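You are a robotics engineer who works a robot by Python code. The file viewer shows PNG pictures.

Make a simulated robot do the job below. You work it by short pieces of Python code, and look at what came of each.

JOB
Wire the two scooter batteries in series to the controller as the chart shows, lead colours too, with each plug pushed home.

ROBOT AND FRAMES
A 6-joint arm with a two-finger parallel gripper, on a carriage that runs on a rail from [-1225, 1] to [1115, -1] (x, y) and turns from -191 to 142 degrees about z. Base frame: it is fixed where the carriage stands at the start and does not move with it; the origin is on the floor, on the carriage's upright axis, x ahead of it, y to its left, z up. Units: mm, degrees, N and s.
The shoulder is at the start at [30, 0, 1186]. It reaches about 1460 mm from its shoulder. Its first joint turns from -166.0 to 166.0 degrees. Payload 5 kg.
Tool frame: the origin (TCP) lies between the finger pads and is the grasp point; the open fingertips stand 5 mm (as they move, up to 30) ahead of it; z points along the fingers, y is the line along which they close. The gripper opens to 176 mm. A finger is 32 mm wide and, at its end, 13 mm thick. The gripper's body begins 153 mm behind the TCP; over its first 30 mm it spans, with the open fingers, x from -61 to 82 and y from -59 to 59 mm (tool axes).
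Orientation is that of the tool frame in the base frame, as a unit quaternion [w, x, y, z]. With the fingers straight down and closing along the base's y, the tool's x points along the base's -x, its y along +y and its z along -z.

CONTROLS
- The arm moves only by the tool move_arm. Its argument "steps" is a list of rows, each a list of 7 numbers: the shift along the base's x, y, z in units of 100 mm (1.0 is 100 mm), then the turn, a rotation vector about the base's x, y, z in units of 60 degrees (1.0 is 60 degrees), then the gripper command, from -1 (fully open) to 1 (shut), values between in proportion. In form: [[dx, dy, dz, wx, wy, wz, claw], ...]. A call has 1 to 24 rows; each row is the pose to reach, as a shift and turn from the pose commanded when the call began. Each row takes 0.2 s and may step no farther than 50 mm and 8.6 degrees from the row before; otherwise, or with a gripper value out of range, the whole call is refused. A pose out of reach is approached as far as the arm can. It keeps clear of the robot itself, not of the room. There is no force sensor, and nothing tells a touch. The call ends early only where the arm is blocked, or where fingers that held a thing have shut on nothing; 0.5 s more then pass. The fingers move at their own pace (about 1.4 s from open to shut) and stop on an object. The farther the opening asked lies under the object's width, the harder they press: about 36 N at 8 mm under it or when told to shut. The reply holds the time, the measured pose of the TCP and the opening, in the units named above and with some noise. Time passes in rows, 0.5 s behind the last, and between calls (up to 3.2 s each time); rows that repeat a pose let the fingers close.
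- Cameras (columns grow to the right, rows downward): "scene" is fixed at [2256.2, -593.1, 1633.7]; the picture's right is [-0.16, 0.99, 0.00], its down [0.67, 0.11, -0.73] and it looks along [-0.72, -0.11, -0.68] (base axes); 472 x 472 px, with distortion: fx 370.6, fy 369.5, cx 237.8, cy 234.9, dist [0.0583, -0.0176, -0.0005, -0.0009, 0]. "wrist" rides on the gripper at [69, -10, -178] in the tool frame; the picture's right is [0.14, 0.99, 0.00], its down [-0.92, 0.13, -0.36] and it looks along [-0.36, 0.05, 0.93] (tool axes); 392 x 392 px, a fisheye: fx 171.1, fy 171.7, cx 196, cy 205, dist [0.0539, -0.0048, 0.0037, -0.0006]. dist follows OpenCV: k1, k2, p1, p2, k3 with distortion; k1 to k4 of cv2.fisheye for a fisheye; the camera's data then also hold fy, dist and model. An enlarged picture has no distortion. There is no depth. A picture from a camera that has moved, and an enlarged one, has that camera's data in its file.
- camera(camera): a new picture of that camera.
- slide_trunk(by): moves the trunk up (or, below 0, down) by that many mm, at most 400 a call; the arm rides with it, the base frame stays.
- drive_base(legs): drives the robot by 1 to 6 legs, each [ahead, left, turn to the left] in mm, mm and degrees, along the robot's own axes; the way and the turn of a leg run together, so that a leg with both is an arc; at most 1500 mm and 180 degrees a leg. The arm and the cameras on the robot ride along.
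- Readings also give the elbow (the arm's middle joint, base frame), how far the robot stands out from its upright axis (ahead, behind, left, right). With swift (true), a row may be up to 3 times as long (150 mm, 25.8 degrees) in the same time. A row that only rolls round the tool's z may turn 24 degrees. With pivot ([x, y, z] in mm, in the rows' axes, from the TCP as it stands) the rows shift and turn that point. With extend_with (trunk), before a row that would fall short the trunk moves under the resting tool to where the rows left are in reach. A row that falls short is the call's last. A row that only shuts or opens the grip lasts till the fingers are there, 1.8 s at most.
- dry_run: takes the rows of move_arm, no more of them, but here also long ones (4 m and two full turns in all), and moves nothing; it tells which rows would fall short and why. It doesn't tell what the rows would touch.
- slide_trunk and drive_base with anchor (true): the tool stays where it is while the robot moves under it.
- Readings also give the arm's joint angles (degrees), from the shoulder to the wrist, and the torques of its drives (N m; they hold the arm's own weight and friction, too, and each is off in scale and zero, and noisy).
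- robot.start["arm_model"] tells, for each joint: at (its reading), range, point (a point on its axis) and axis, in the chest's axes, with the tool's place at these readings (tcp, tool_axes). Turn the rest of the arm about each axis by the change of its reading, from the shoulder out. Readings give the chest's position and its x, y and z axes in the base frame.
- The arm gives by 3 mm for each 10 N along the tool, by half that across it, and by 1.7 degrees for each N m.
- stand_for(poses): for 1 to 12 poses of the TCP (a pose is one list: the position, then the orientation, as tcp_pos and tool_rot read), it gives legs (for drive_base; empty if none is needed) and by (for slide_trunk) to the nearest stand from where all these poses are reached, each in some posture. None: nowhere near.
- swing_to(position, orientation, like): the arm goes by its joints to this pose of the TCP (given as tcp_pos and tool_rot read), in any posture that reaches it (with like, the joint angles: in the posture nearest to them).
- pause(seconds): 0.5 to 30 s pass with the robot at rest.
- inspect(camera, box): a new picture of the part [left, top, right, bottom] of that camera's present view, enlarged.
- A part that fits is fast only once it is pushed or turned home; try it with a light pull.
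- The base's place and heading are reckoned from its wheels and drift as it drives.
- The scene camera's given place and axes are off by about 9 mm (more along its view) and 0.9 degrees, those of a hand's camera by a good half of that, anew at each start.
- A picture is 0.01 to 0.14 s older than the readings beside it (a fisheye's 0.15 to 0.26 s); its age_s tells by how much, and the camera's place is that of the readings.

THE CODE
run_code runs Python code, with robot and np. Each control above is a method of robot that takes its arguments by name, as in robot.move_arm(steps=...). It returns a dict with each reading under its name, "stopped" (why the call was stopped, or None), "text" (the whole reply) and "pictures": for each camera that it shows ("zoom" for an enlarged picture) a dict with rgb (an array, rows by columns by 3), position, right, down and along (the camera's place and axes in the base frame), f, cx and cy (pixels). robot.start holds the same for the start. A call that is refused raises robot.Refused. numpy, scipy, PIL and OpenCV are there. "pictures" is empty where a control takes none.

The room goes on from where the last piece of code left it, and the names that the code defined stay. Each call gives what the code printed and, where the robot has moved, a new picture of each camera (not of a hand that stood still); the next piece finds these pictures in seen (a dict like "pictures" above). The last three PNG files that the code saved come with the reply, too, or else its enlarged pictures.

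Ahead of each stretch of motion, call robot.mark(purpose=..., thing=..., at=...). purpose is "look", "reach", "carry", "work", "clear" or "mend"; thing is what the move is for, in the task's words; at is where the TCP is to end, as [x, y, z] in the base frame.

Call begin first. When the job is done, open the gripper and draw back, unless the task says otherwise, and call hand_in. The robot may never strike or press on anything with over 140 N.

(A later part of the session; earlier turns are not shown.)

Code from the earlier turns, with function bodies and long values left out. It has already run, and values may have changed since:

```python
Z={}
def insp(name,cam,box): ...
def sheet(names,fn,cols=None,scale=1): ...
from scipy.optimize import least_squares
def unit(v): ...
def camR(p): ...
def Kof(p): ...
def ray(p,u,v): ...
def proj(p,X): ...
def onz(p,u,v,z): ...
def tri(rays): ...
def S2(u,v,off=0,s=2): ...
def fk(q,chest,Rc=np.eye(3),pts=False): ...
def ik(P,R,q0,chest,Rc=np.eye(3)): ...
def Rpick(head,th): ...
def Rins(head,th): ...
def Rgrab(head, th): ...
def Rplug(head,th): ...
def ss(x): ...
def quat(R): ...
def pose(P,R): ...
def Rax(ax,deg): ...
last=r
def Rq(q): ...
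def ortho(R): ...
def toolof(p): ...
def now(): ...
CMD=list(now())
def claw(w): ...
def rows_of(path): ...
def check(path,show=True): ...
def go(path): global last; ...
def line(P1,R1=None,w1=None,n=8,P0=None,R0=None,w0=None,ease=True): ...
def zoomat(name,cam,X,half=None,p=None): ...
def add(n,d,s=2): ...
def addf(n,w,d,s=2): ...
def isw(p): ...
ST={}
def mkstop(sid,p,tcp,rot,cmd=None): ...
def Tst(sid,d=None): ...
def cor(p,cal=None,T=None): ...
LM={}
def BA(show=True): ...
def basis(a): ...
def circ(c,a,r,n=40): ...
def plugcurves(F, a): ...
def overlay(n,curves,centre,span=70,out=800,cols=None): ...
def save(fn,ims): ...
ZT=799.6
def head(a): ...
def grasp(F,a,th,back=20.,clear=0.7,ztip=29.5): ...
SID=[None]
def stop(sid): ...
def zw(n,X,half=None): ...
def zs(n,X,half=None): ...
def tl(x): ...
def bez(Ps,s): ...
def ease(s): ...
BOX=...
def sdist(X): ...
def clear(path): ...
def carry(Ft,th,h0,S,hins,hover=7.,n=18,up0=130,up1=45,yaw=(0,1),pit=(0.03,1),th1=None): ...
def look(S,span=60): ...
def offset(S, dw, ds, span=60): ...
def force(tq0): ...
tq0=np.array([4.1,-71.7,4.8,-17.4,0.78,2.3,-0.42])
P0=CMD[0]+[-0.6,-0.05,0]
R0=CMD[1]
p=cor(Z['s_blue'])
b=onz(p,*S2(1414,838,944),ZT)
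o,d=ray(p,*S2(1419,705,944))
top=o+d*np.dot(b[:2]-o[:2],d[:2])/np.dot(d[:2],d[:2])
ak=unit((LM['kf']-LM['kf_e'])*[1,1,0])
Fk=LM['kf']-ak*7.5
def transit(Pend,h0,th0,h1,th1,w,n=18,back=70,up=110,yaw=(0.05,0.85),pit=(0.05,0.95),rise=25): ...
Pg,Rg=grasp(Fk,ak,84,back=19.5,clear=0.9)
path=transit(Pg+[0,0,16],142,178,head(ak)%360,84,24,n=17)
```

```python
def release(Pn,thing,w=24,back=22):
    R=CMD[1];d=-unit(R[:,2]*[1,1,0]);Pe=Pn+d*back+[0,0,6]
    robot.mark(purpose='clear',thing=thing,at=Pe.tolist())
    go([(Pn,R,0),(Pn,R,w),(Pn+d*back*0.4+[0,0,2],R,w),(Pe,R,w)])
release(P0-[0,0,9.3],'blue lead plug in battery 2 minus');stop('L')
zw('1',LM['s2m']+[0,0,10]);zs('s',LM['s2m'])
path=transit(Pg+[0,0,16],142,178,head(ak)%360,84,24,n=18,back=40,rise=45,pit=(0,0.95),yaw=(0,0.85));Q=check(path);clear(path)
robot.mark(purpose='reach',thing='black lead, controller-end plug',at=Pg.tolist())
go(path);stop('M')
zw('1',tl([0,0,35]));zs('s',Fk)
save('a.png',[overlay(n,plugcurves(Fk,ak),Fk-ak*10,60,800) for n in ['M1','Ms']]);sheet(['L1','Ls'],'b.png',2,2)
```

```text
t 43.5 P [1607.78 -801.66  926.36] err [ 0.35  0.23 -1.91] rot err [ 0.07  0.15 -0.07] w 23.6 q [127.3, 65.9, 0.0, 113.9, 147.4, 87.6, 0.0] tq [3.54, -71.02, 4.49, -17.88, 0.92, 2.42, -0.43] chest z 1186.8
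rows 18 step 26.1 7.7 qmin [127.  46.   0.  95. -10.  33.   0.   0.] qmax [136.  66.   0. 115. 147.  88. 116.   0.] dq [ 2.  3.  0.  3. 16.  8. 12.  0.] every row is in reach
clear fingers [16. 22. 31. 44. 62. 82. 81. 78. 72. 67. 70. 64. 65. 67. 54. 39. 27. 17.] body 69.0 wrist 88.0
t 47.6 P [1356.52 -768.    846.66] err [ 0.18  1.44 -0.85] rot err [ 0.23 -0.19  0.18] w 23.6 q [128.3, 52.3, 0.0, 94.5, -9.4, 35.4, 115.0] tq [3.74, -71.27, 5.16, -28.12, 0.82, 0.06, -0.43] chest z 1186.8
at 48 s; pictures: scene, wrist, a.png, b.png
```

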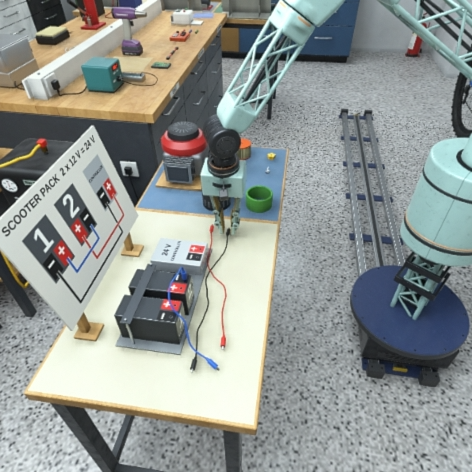

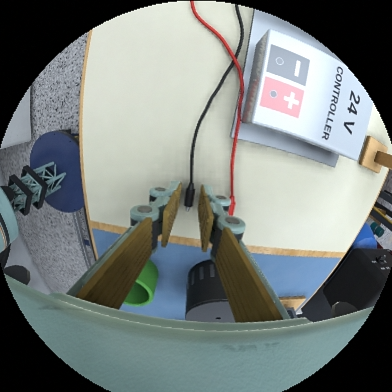

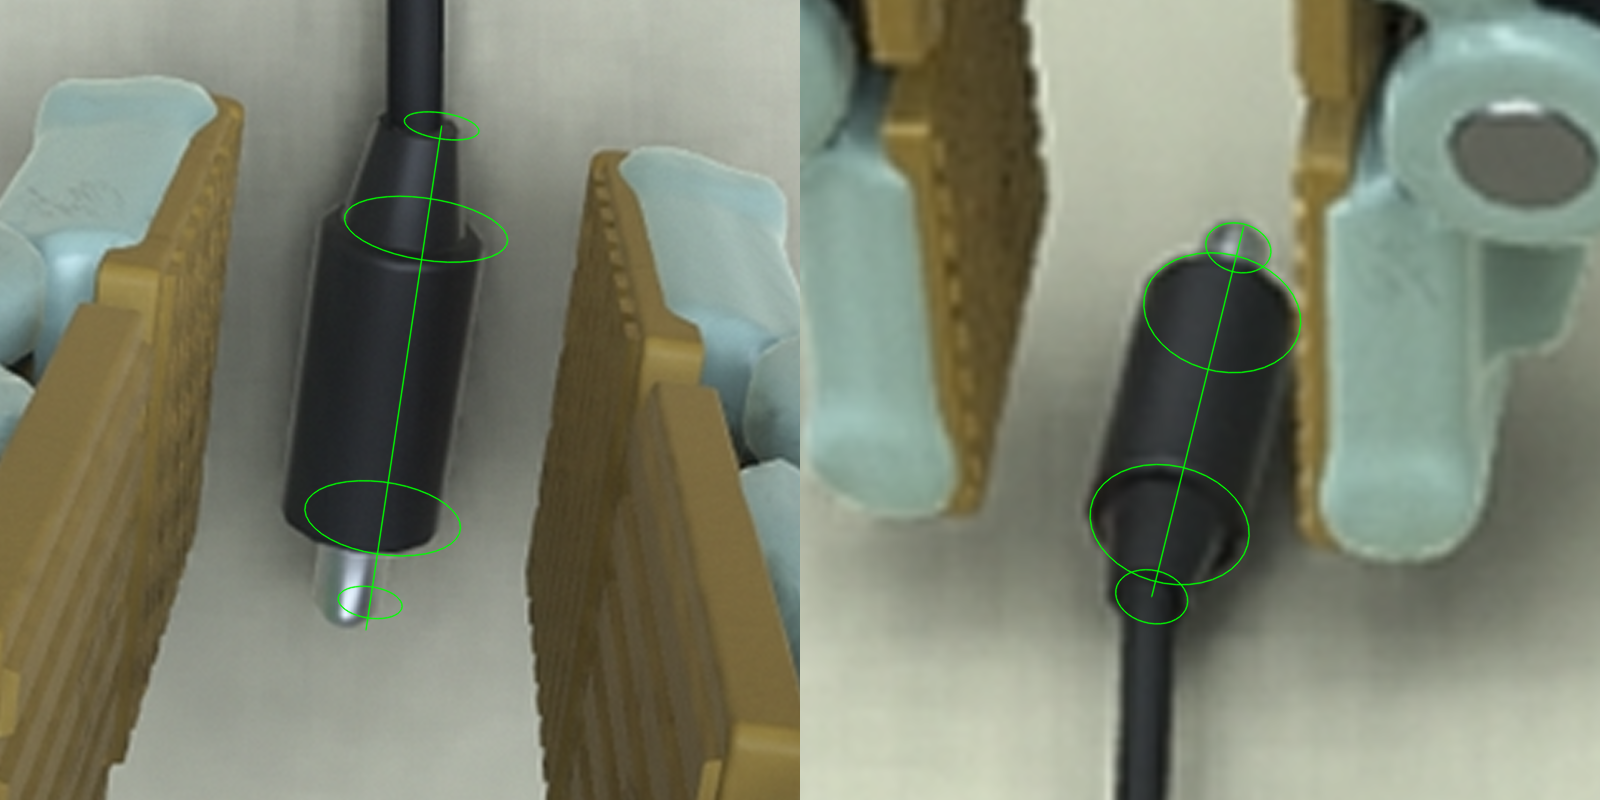

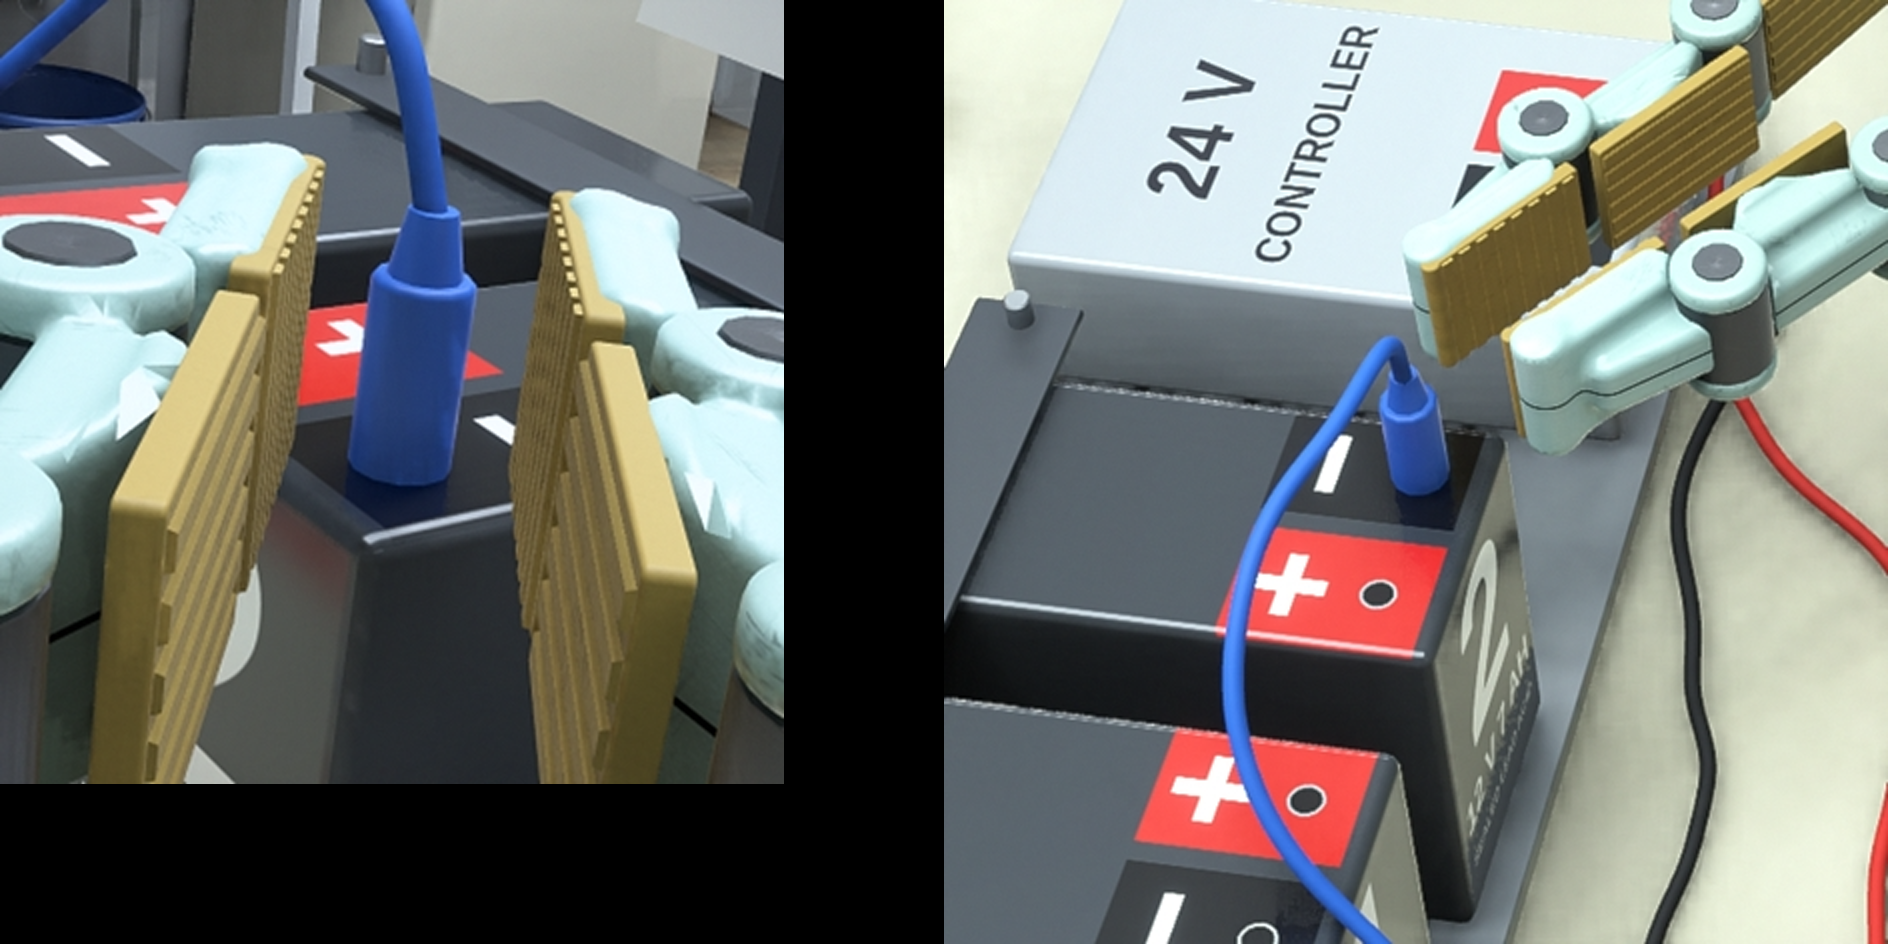

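```python
P,R=Tst('M');ft=R.T@(Fk-P)+[0,-1.7,0];print('plug in tool',ft)
Pg=Pg+Rg@[0,ft[1],0]
go(line(Pg,Rg,24,n=3)+[(Pg,Rg,0)]);stop('N')
zw('1',tl([-8,0,25]));zs('s',Fk)
th=84;at=np.array([-np.sin(np.radians(th)),0,np.cos(np.radians(th))])
Ft=Rg.T@(Fk-Pg);Ft[1]=0.3;Ft[2]-=1.0;print(Ft)
P,R=Tst('N')
save('a.png',[overlay(n,plugcurves(P+R@Ft,R@at),Fk-ak*10,60,800) for n in ['N1','Ns']])
path=carry(Ft,84,head(ak)%360,LM['cm'],-46,yaw=(0.1,0.95),n=17,hover=6,up0=100,up1=50);Q=check(path);clear(path)
```

```text
plug in tool [-18.35  -0.3   43.55]
t 49.3 P [1356.36 -768.52  829.84] err [ 0.02  0.62 -1.67] rot err [ 0.21 -0.13  0.16] w 12.4 q [128.3, 53.4, 0.0, 94.7, -9.8, 34.2, 115.5] tq [3.88, -73.2, 4.23, -27.86, 0.7, 0.01, -0.63] chest z 1186.8
[-19.76   0.3   27.07]
rows 17 step 18.1 8.1 qmin [128.  47.   0.  95. -10.  31.  -3.   0.] qmax [139.  67.   0. 120. 150.  89. 116.   0.] dq [ 2.  3.  0.  3. 18.  9. 14.  0.] every row is in reach
clear fingers [10. 24. 38. 51. 62. 58. 57. 54. 48. 47. 46. 44. 40. 35. 29. 24. 19.] body 44.0 wrist 33.0
at 49 s; pictures: scene, wrist, a.png
```

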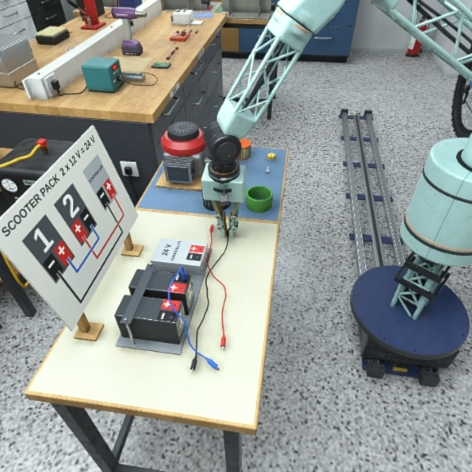

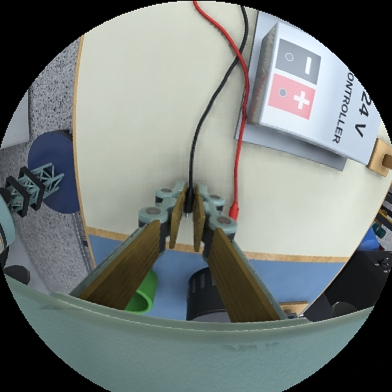

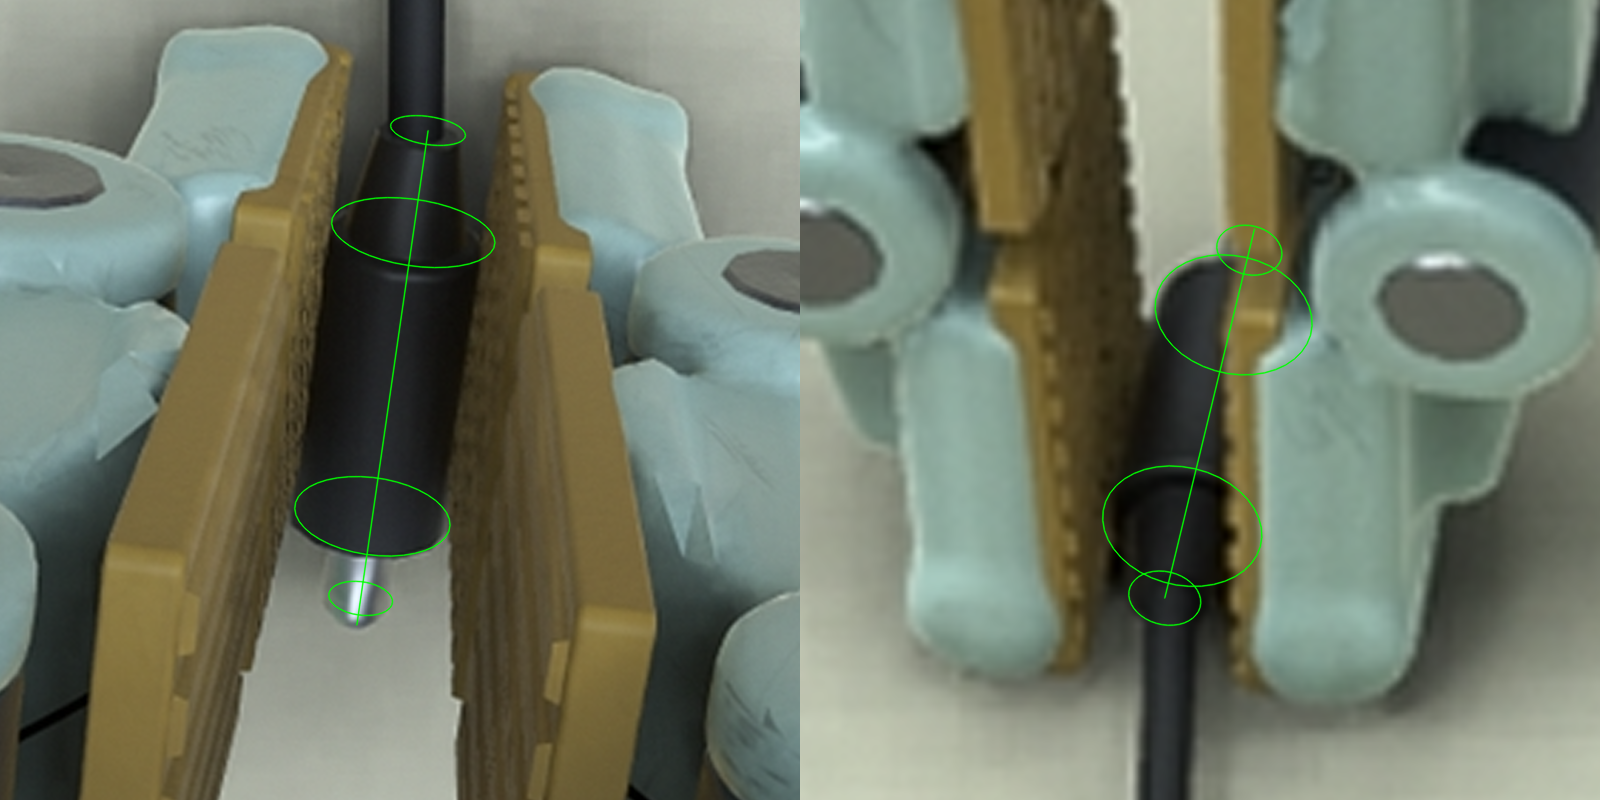

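```python
Ft[1]=0.1;Ft[0]-=0.2
path=carry(Ft,84,head(ak)%360,LM['cm']+[0.6,-1.3,1.5],-46,yaw=(0.1,0.95),n=17,hover=5,up0=100,up1=50)
robot.mark(purpose='carry',thing='black lead plug to controller minus',at=path[-1][0].tolist())
go(path);stop('O');look(LM['cm'])
```

```text
t 50.6 P [1371.72 -777.1   888.78] err [-127.75   35.36    0.29] rot err [32.27 67.19 34.3 ] w 0.0 q [133.6, 48.6, 0.0, 97.9, 19.6, 31.2, 92.0] tq [2.63, -69.77, 4.16, -29.95, 0.45, -0.04, -0.02] chest z 1186.8
STOPPED t: 50.6
tcp_pos: [1370.9, -778.4, 888.4]
tool_rot: [0.008, 0.994, -0.049, 0.093]
width: 0.0
joint angles: [133.6, 48.6, 0.0, 97.9, 19.6, 31.2, 92.0]
joint torques: [2.63, -69.77, 4.16, -29.95, 0.45, -0.04, -0.02]
elbow: [1242.8, -480.6, 1583.0]
joints allow a turn about the tool's z of: [80.0, -260.0]
trunk travel left (down, up): [-153.0, 197.0]
robot x, y, heading: [1108.8, -0.1, 56.4]
stands out: [252.0, 1524.0, 2217.0, 688.0]
chest position: [1111.5, -0.5, 1186.8]
chest axes: [[0.5506, 0.8348, -0.0002], [-0.8348, 0.5506, -0.0002], [-0.0001, 0.0002, 1.0]]
stopped in row 5: the held thing left the tool; the commanded pose is now the measured one
at 51 s; pictures: scene, wrist, a.png, b.png
```

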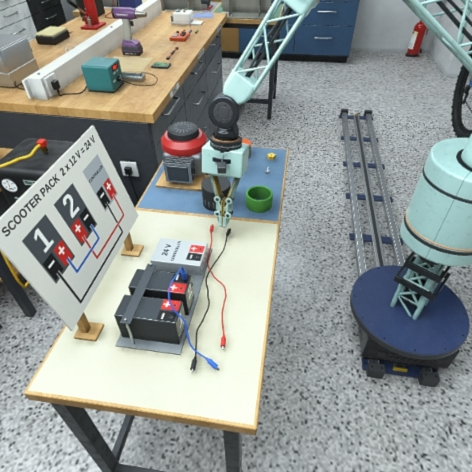

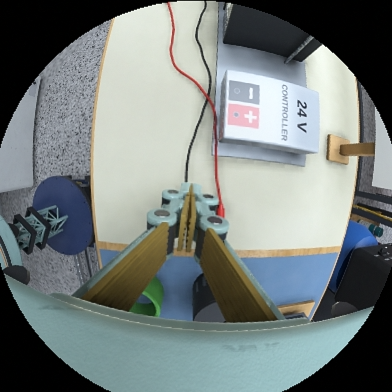

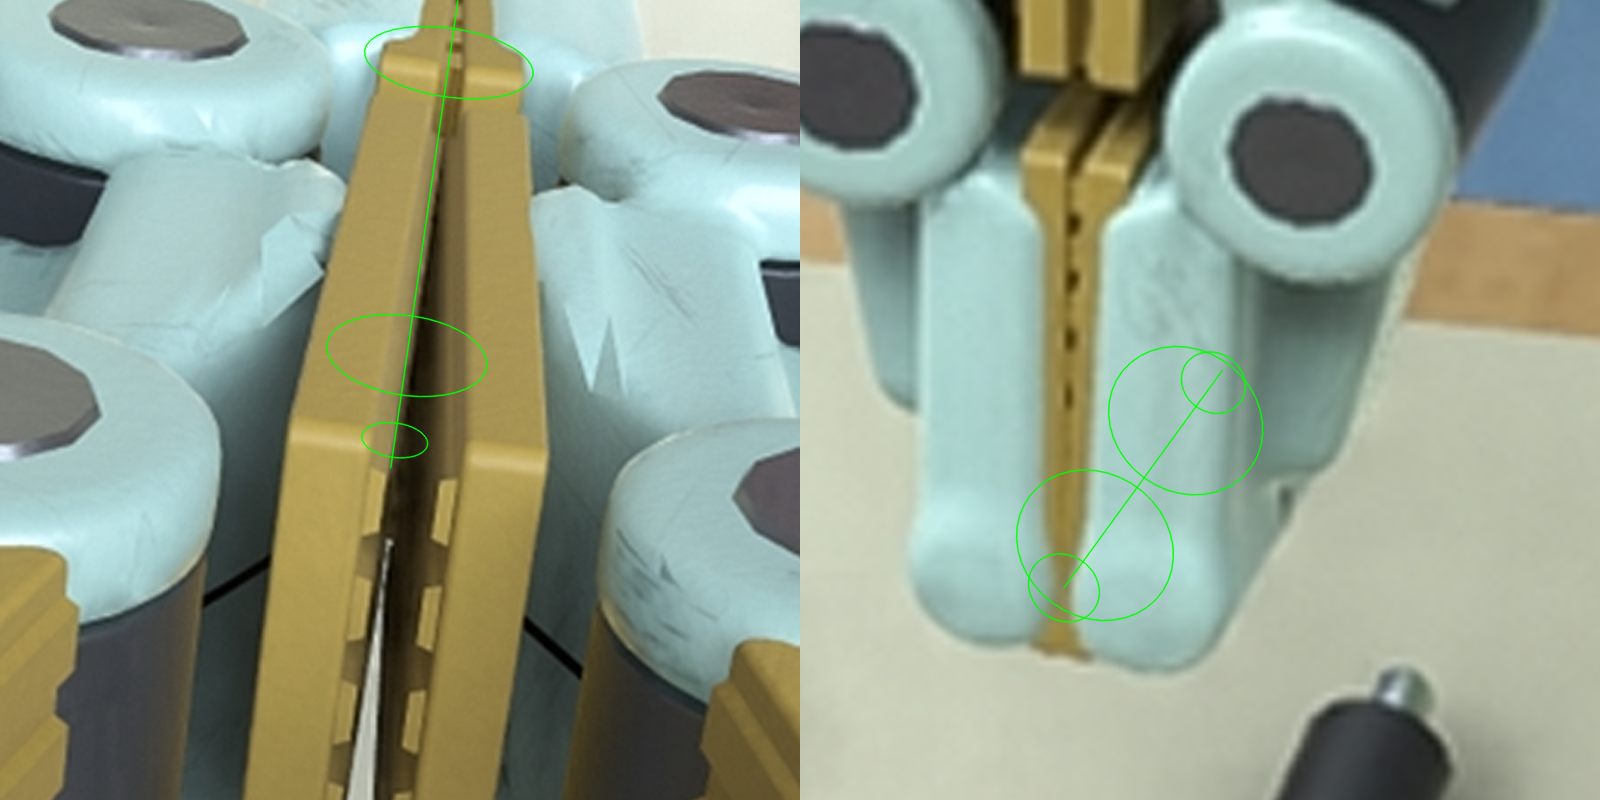

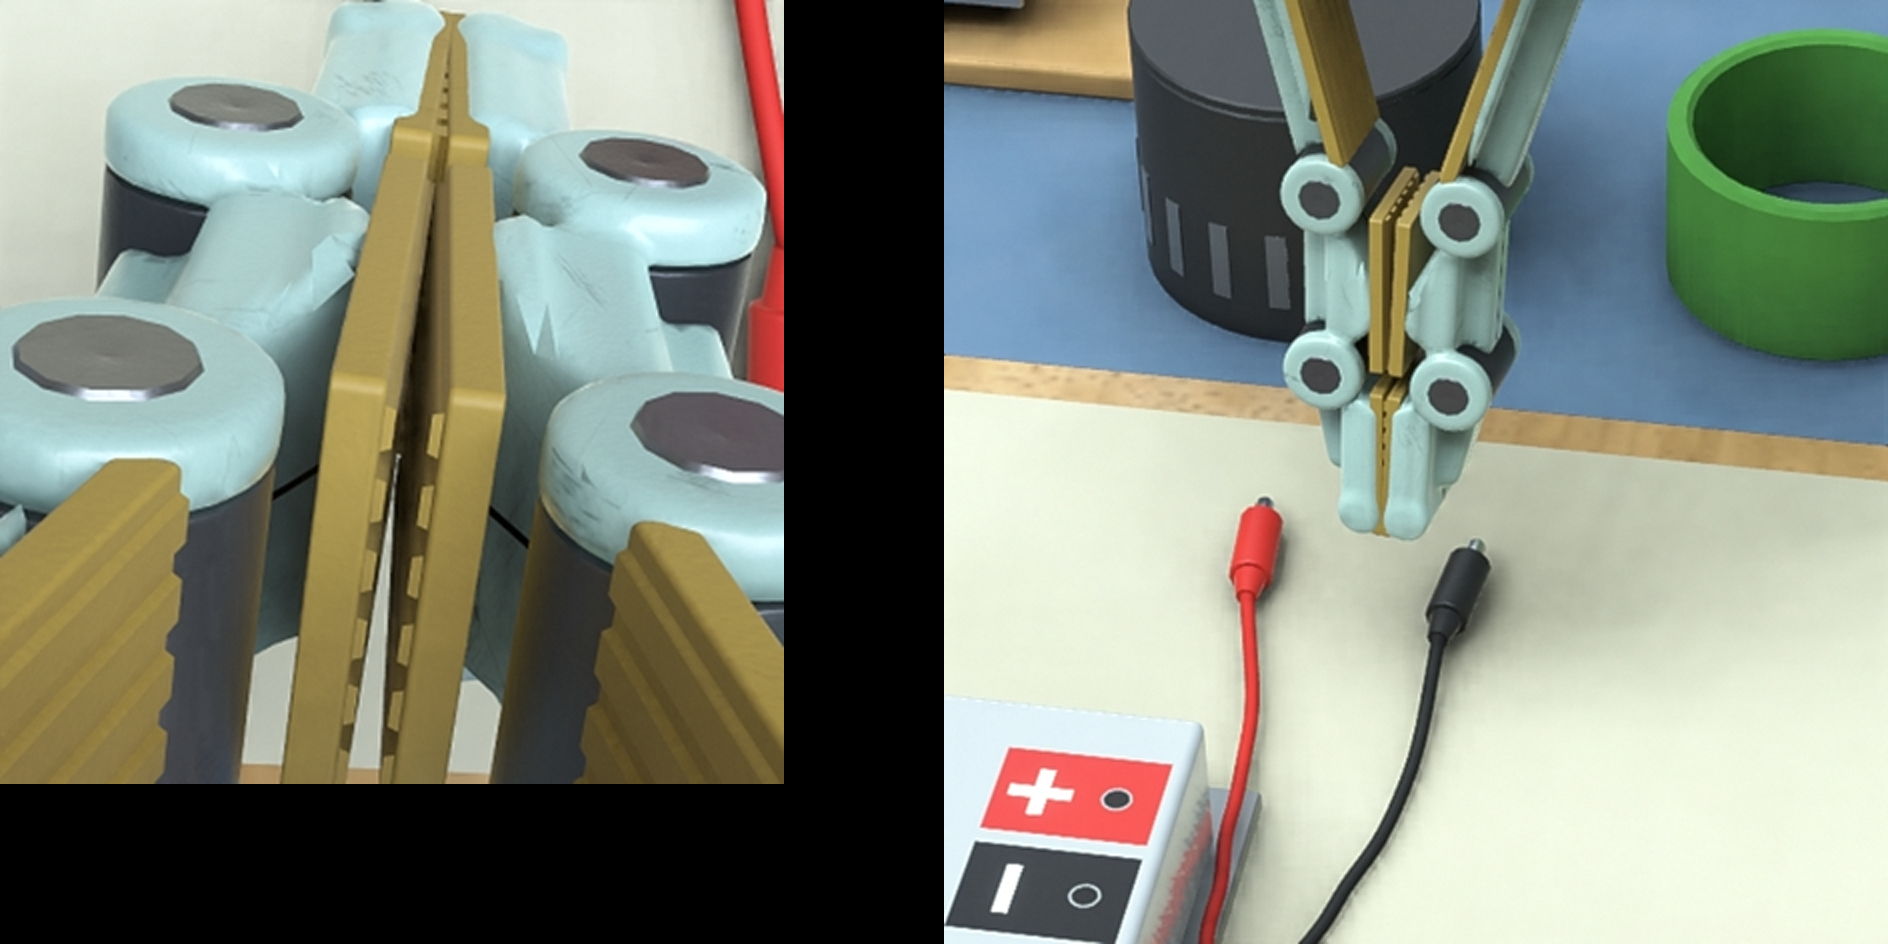

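```python
def unov(n,u,v):
    M=Z[n]['M'];return (np.array([u,v])-M[:,2])/M[0,0]
def rel(sid,Fw,uvw,corners,zt=28.6):
    P,R=Tst(sid);R=ST[sid]['cmd'][1]
    def f(x):
        o,d=ray(cor(Z[sid+'1'],T=(x,R)),*uvw);r=list(np.cross(Fw-o,d))
        for sy,uv in corners.items():
            o,d=ray(cor(Z[sid+'s']),*uv);r+=list(np.cross(x+R@[15.8,sy*6,zt]-o,d))
        return r
    s=least_squares(f,P);print(sid,'tool vs cmd',s.x-ST[sid]['cmd'][0],'low corner z',(s.x+R@[15.8,0,zt])[2],'pin in tool',R.T@(Fw-s.x),np.abs(s.fun).max())
rel('E',LM['bf'],unov('E1',332,520),{1:unov('Es',922-700,592),-1:unov('Es',1050-700,612)})
rel('N',LM['kf'],unov('N1',358,600),{1:unov('Ns',1083-800,668),-1:unov('Ns',1233-800,684)})
p=cor(Z['Os']);t=onz(p,*S2(1477,547,944),805.6);e=onz(p,*S2(1439,634,944),805.6);ak=unit(t-e);Fk=t-7.5*ak;print(Fk,head(ak),np.linalg.norm(t-e))
zw('2',(LM['cm']+LM['pc'])/2)
save('a.png',[overlay('Os',plugcurves(Fk,ak),Fk-ak*10,60,800),overlay('O2',[circ(LM[k],[0,0,1],3.7) for k in ('cm','cp')],(LM['cm']+LM['cp'])/2,70,800)])
```

```text
E tool vs cmd [-0.26 -0.3   0.43] low corner z 801.6319154000709 pin in tool [-27.2   -0.31  25.95] 0.5744778352602395
N tool vs cmd [-0.11  0.32 -0.91] low corner z 800.508910853797 pin in tool [-27.2    0.63  27.94] 0.45239655514293986
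[1333.98 -767.43  805.6 ] 173.82739220410204 37.22572931252458
at 51 s; pictures: a.png
```

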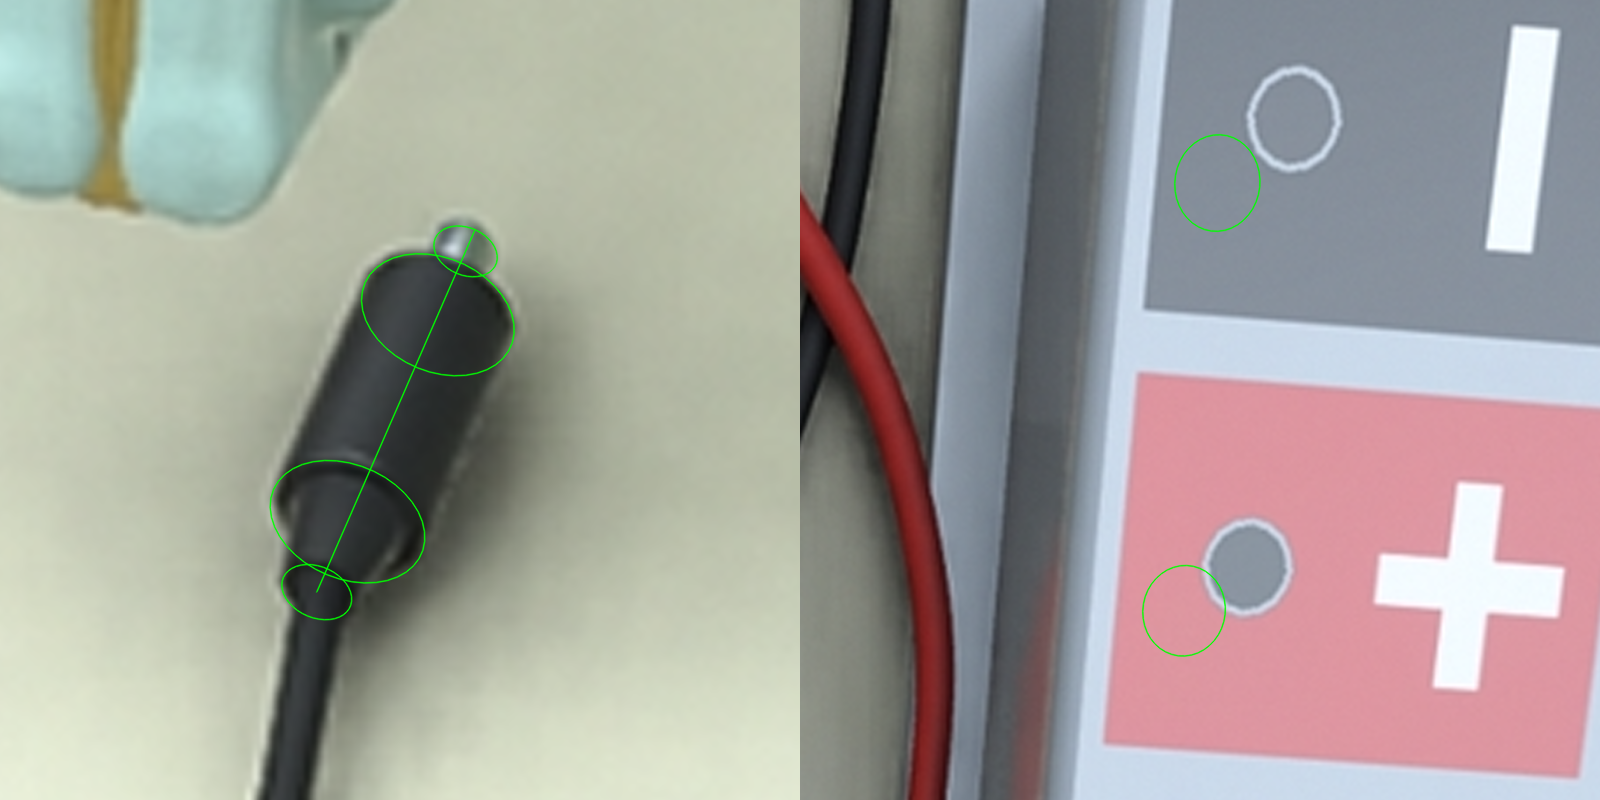

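```python
Fk=Fk+ak*0.3
th=89;Pg,Rg=grasp(Fk,ak,th,back=20.3,clear=0.4)
CMD[0]=Tst('O')[0].copy();CMD[1]=Tst('O')[1].copy()
path=[(P,R,24) for P,R,w in line(Pg+[0,0,16],Rg,24,n=5)];check(path)
robot.mark(purpose='mend',thing='black lead, controller-end plug',at=Pg.tolist())
go(path);stop('P')
zw('1',tl([0,0,35]));zs('s',Fk);zw('2',(LM['cm']+LM['pc'])/2)
def fing(w,T=None):
    P,R=T or Tst(SID[0]);zt=29.5 if w>18 else 28.6
    return [P+np.array([[15.8,s*w/2,0],[15.8,s*w/2,zt],[-15.8,s*w/2,zt],[-15.8,s*w/2,0]])@R.T for s in(1,-1)]
save('a.png',[overlay(n,plugcurves(Fk,ak)+fing(24),Fk-ak*10,60,800) for n in ['P1','Ps']])
save('b.png',[overlay('P2',[circ(LM[k],[0,0,1],3.7) for k in ('cm','cp')],(LM['cm']+LM['pc'])/2,70,800)])
print(ST['P']['Pp']-CMD[0],ST['P']['Pt']-CMD[0])
```

```text
rows 5 step 11.6 2.9 qmin [130.  49.   0.  96.  -2.  31.  92.   0.] qmax [134.  52.   0.  98.  20.  33. 114.   0.] dq [1. 1. 0. 0. 5. 1. 6. 0.] every row is in reach
t 52.0 P [1354.66 -768.87  844.96] err [ 0.29  0.78 -0.81] rot err [ 0.02 -0.05  0.18] w 23.9 q [130.2, 51.9, 0.0, 95.9, -1.7, 32.6, 113.9] tq [4.01, -72.6, 4.64, -28.98, 1.12, -0.11, -0.9] chest z 1186.8
[ 0.29  0.78 -0.81] [-0.27  0.84 -0.57]
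at 52 s; pictures: scene, wrist, a.png, b.png
```

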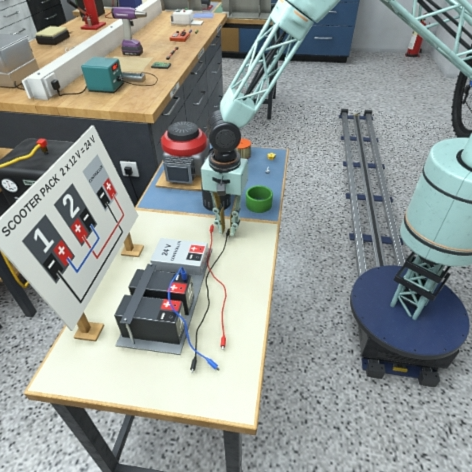

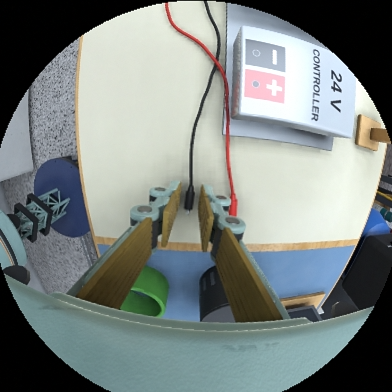

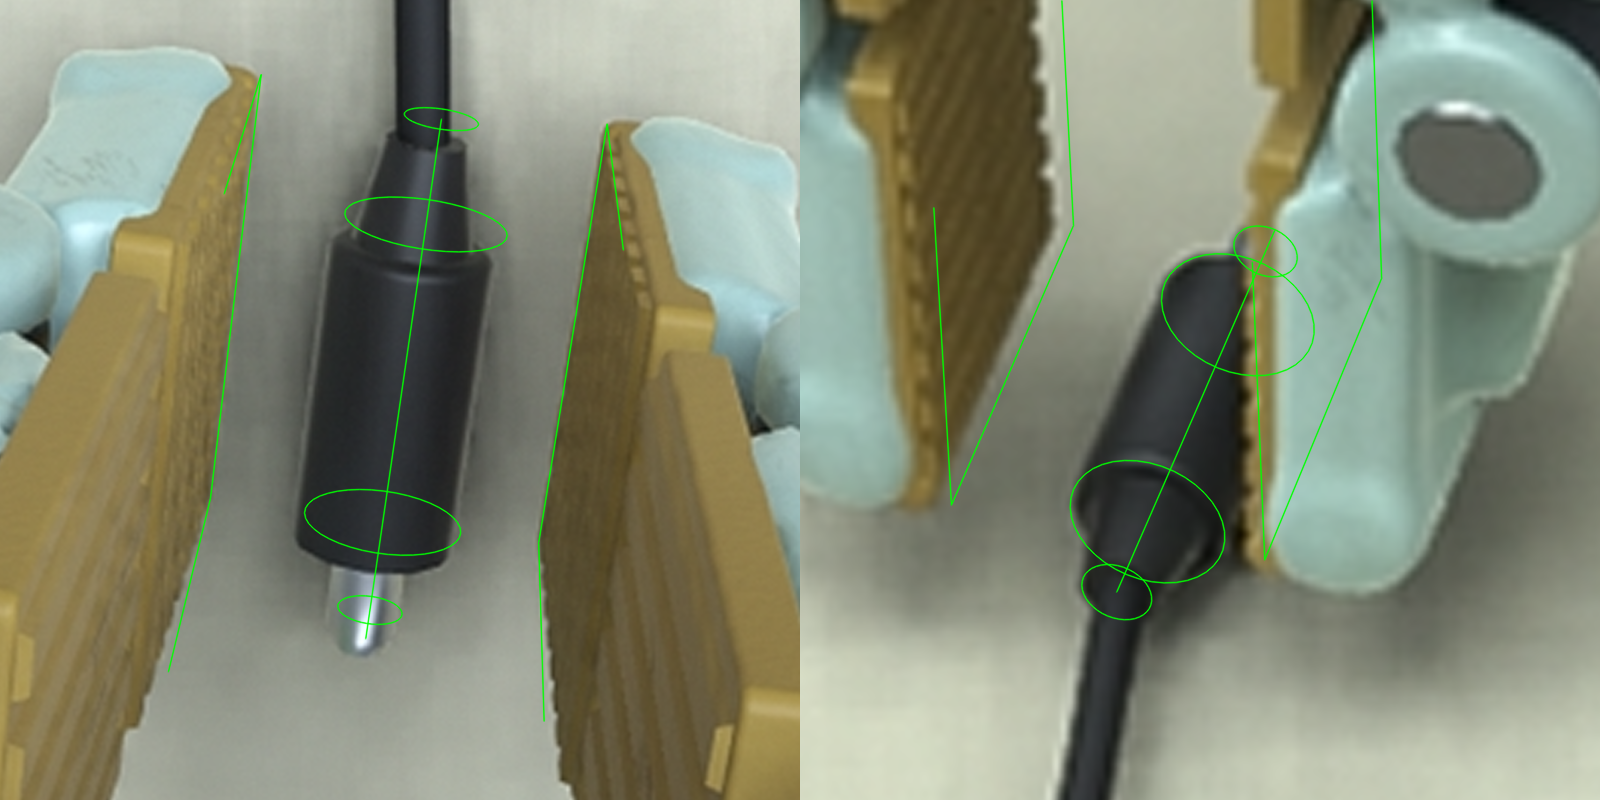

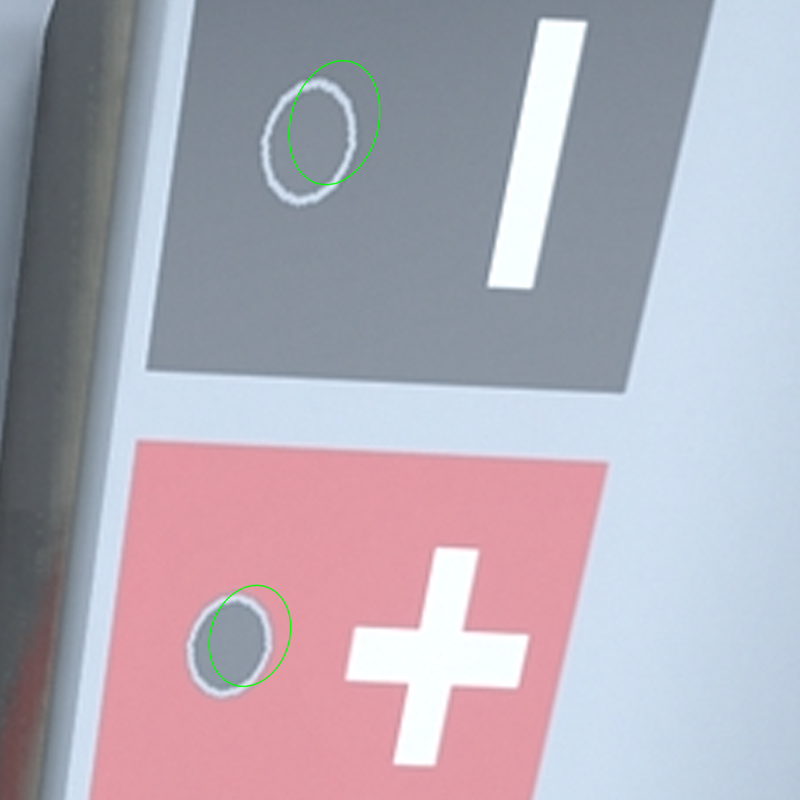

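```python
def locate(wobs,sobs):
    sid=SID[0];P,R=Tst(sid,np.zeros(6))
    def f(x):
        T=Tst(sid,x);r=[]
        for n,X,uv in wobs:
            o,d=ray(cor(Z[n],T=T),*unov(n,*uv));r+=list(np.cross(X-o,d)/0.3)
        for n,xt,uv in sobs:
            o,d=ray(cor(Z[n]),*unov(n,*uv));r+=list(np.cross(T[0]+T[1]@xt-o,d)/0.4)
        return np.r_[r,x/[1.5,1.5,1.5,.12,.12,.12]]
    s=least_squares(f,np.zeros(6));ST[sid]['d']=s.x;P,R=Tst(sid);print('d',s.x,'vs cmd',P-CMD[0],'res',np.abs(s.fun).max().round(1));return P-CMD[0]
dv=locate([('P1',Fk+ak*7.5,(360,629)),('P2',LM['cm'],(309,142)),('P2',LM['cp'],(230,646)),('P2',LM['pc'],(436,657))],[('Ps',np.array([15.8,12,29.5]),(131,508)),('Ps',np.array([15.8,-12,29.5]),(442,566)),('Ps',np.array([-15.8,12,29.5]),(256,228))])
Pg2=Pg-dv-[0,0,0.7];tq0=np.array(last['joint torques'])
go(line(Pg2,Rg,24,n=3)+[(Pg2,Rg,0)]);stop('Q')
at=np.array([-np.sin(np.radians(th)),0,np.cos(np.radians(th))]);Ft=Rg.T@(Fk-Pg+[0,0,0.7]);print(Ft);force(tq0)
zw('1',tl([-8,0,25]));zs('s',Fk);P,R=Tst('Q')
save('a.png',[overlay(n,plugcurves(P+R@Ft,R@at)+fing(12),Fk-ak*10,60,800) for n in ['Q1','Qs']])
```

```text
d [ 1.08 -1.16  0.16  0.01 -0.07 -0.19] vs cmd [ 1.09 -0.36 -0.53] res 1.8
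t 53.9 P [1353.8  -768.23  828.2 ] err [ 0.51  1.05 -1.4 ] rot err [-0.23  0.13  0.11] w 11.9 q [130.3, 52.9, 0.0, 96.1, -2.1, 31.4, 114.2] tq [4.06, -72.67, 5.55, -28.52, 0.95, 0.15, -0.53] chest z 1186.8
[-20.4   -0.    23.83]
force on plug [ 0.87 -0.52 -0.45]
at 54 s; pictures: scene, wrist, a.png
```

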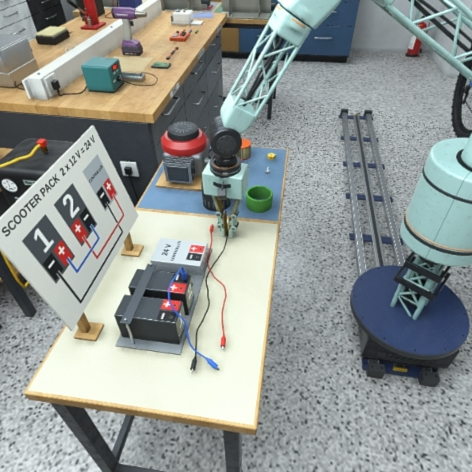

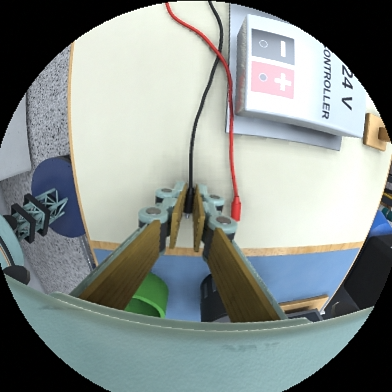

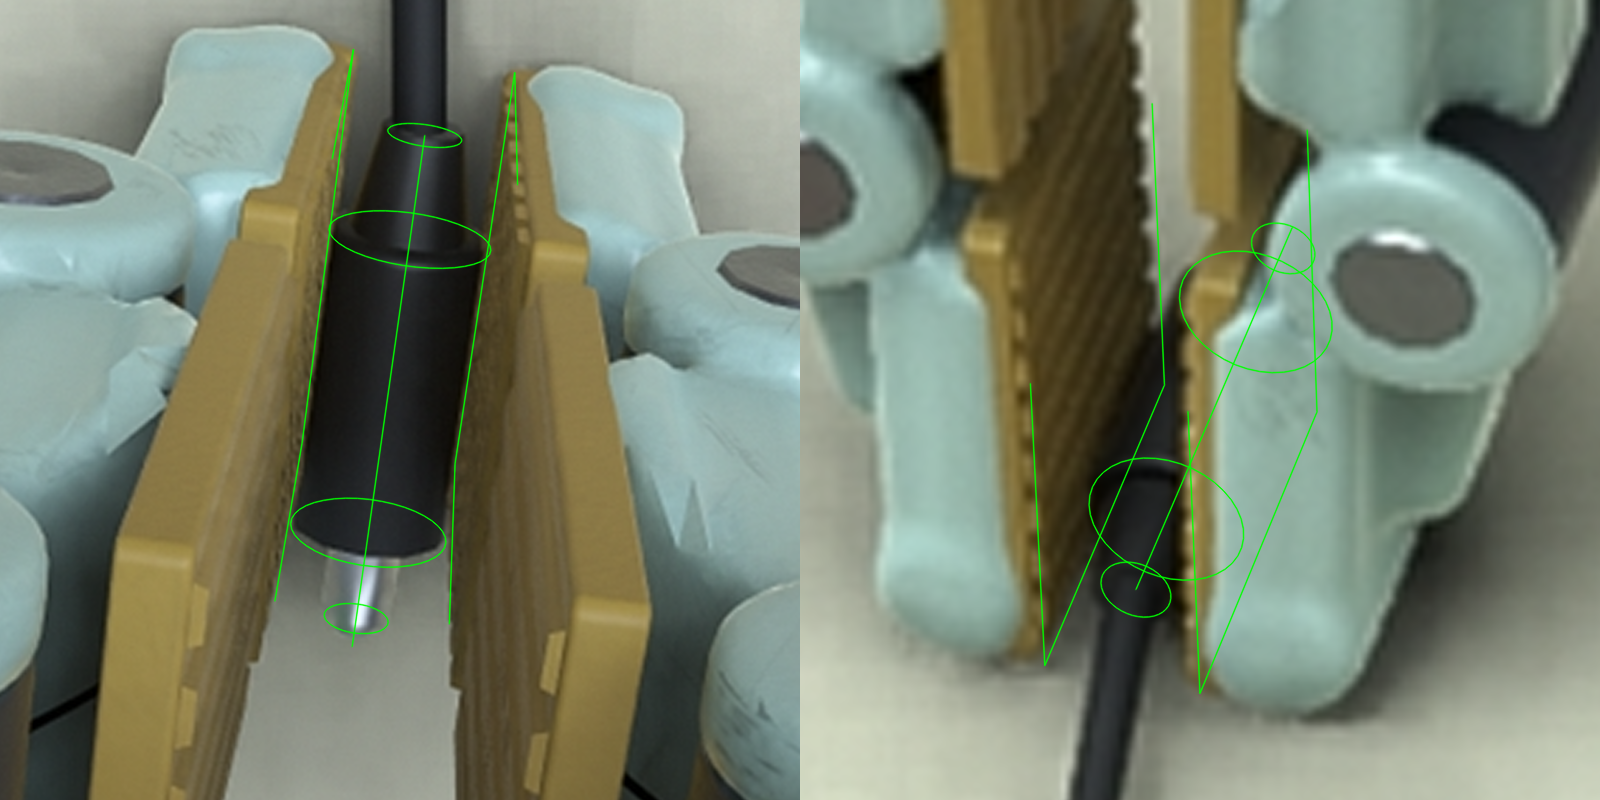

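```python
Ft=np.array([-19.6,0.2,23.8])
path=carry(Ft,th,head(ak)%360,LM['cm']+[0.6,-1.7,1.5],-47,yaw=(0.1,0.95),n=18,hover=5,up0=100,up1=50,th1=177.5);check(path);clear(path)
robot.mark(purpose='carry',thing='black lead plug to controller minus',at=path[-1][0].tolist())
go(path);stop('R');look(LM['cm'])
```

```text
rows 18 step 17.7 7.3 qmin [130.  47.   0.  96.  -2.  28.  -3.   0.] qmax [139.  69.   0. 119. 151.  93. 114.   0.] dq [ 2.  3.  0.  3. 16.  8. 13.  0.] every row is in reach
clear fingers [ 9. 20. 32. 45. 57. 60. 56. 57. 47. 45. 46. 45. 42. 38. 34. 29. 24. 19.] body 33.0 wrist 23.0
t 58.1 P [1500.39 -813.22  886.24] err [-0.77  0.67 -0.2 ] rot err [-0.1   0.26 -0.01] w 11.9 q [132.7, 69.3, 0.0, 117.6, 150.9, 93.3, -3.6] tq [3.56, -71.75, 4.51, -15.25, 0.71, 2.37, -0.5] chest z 1186.8
at 58 s; pictures: scene, wrist, a.png, b.png
```

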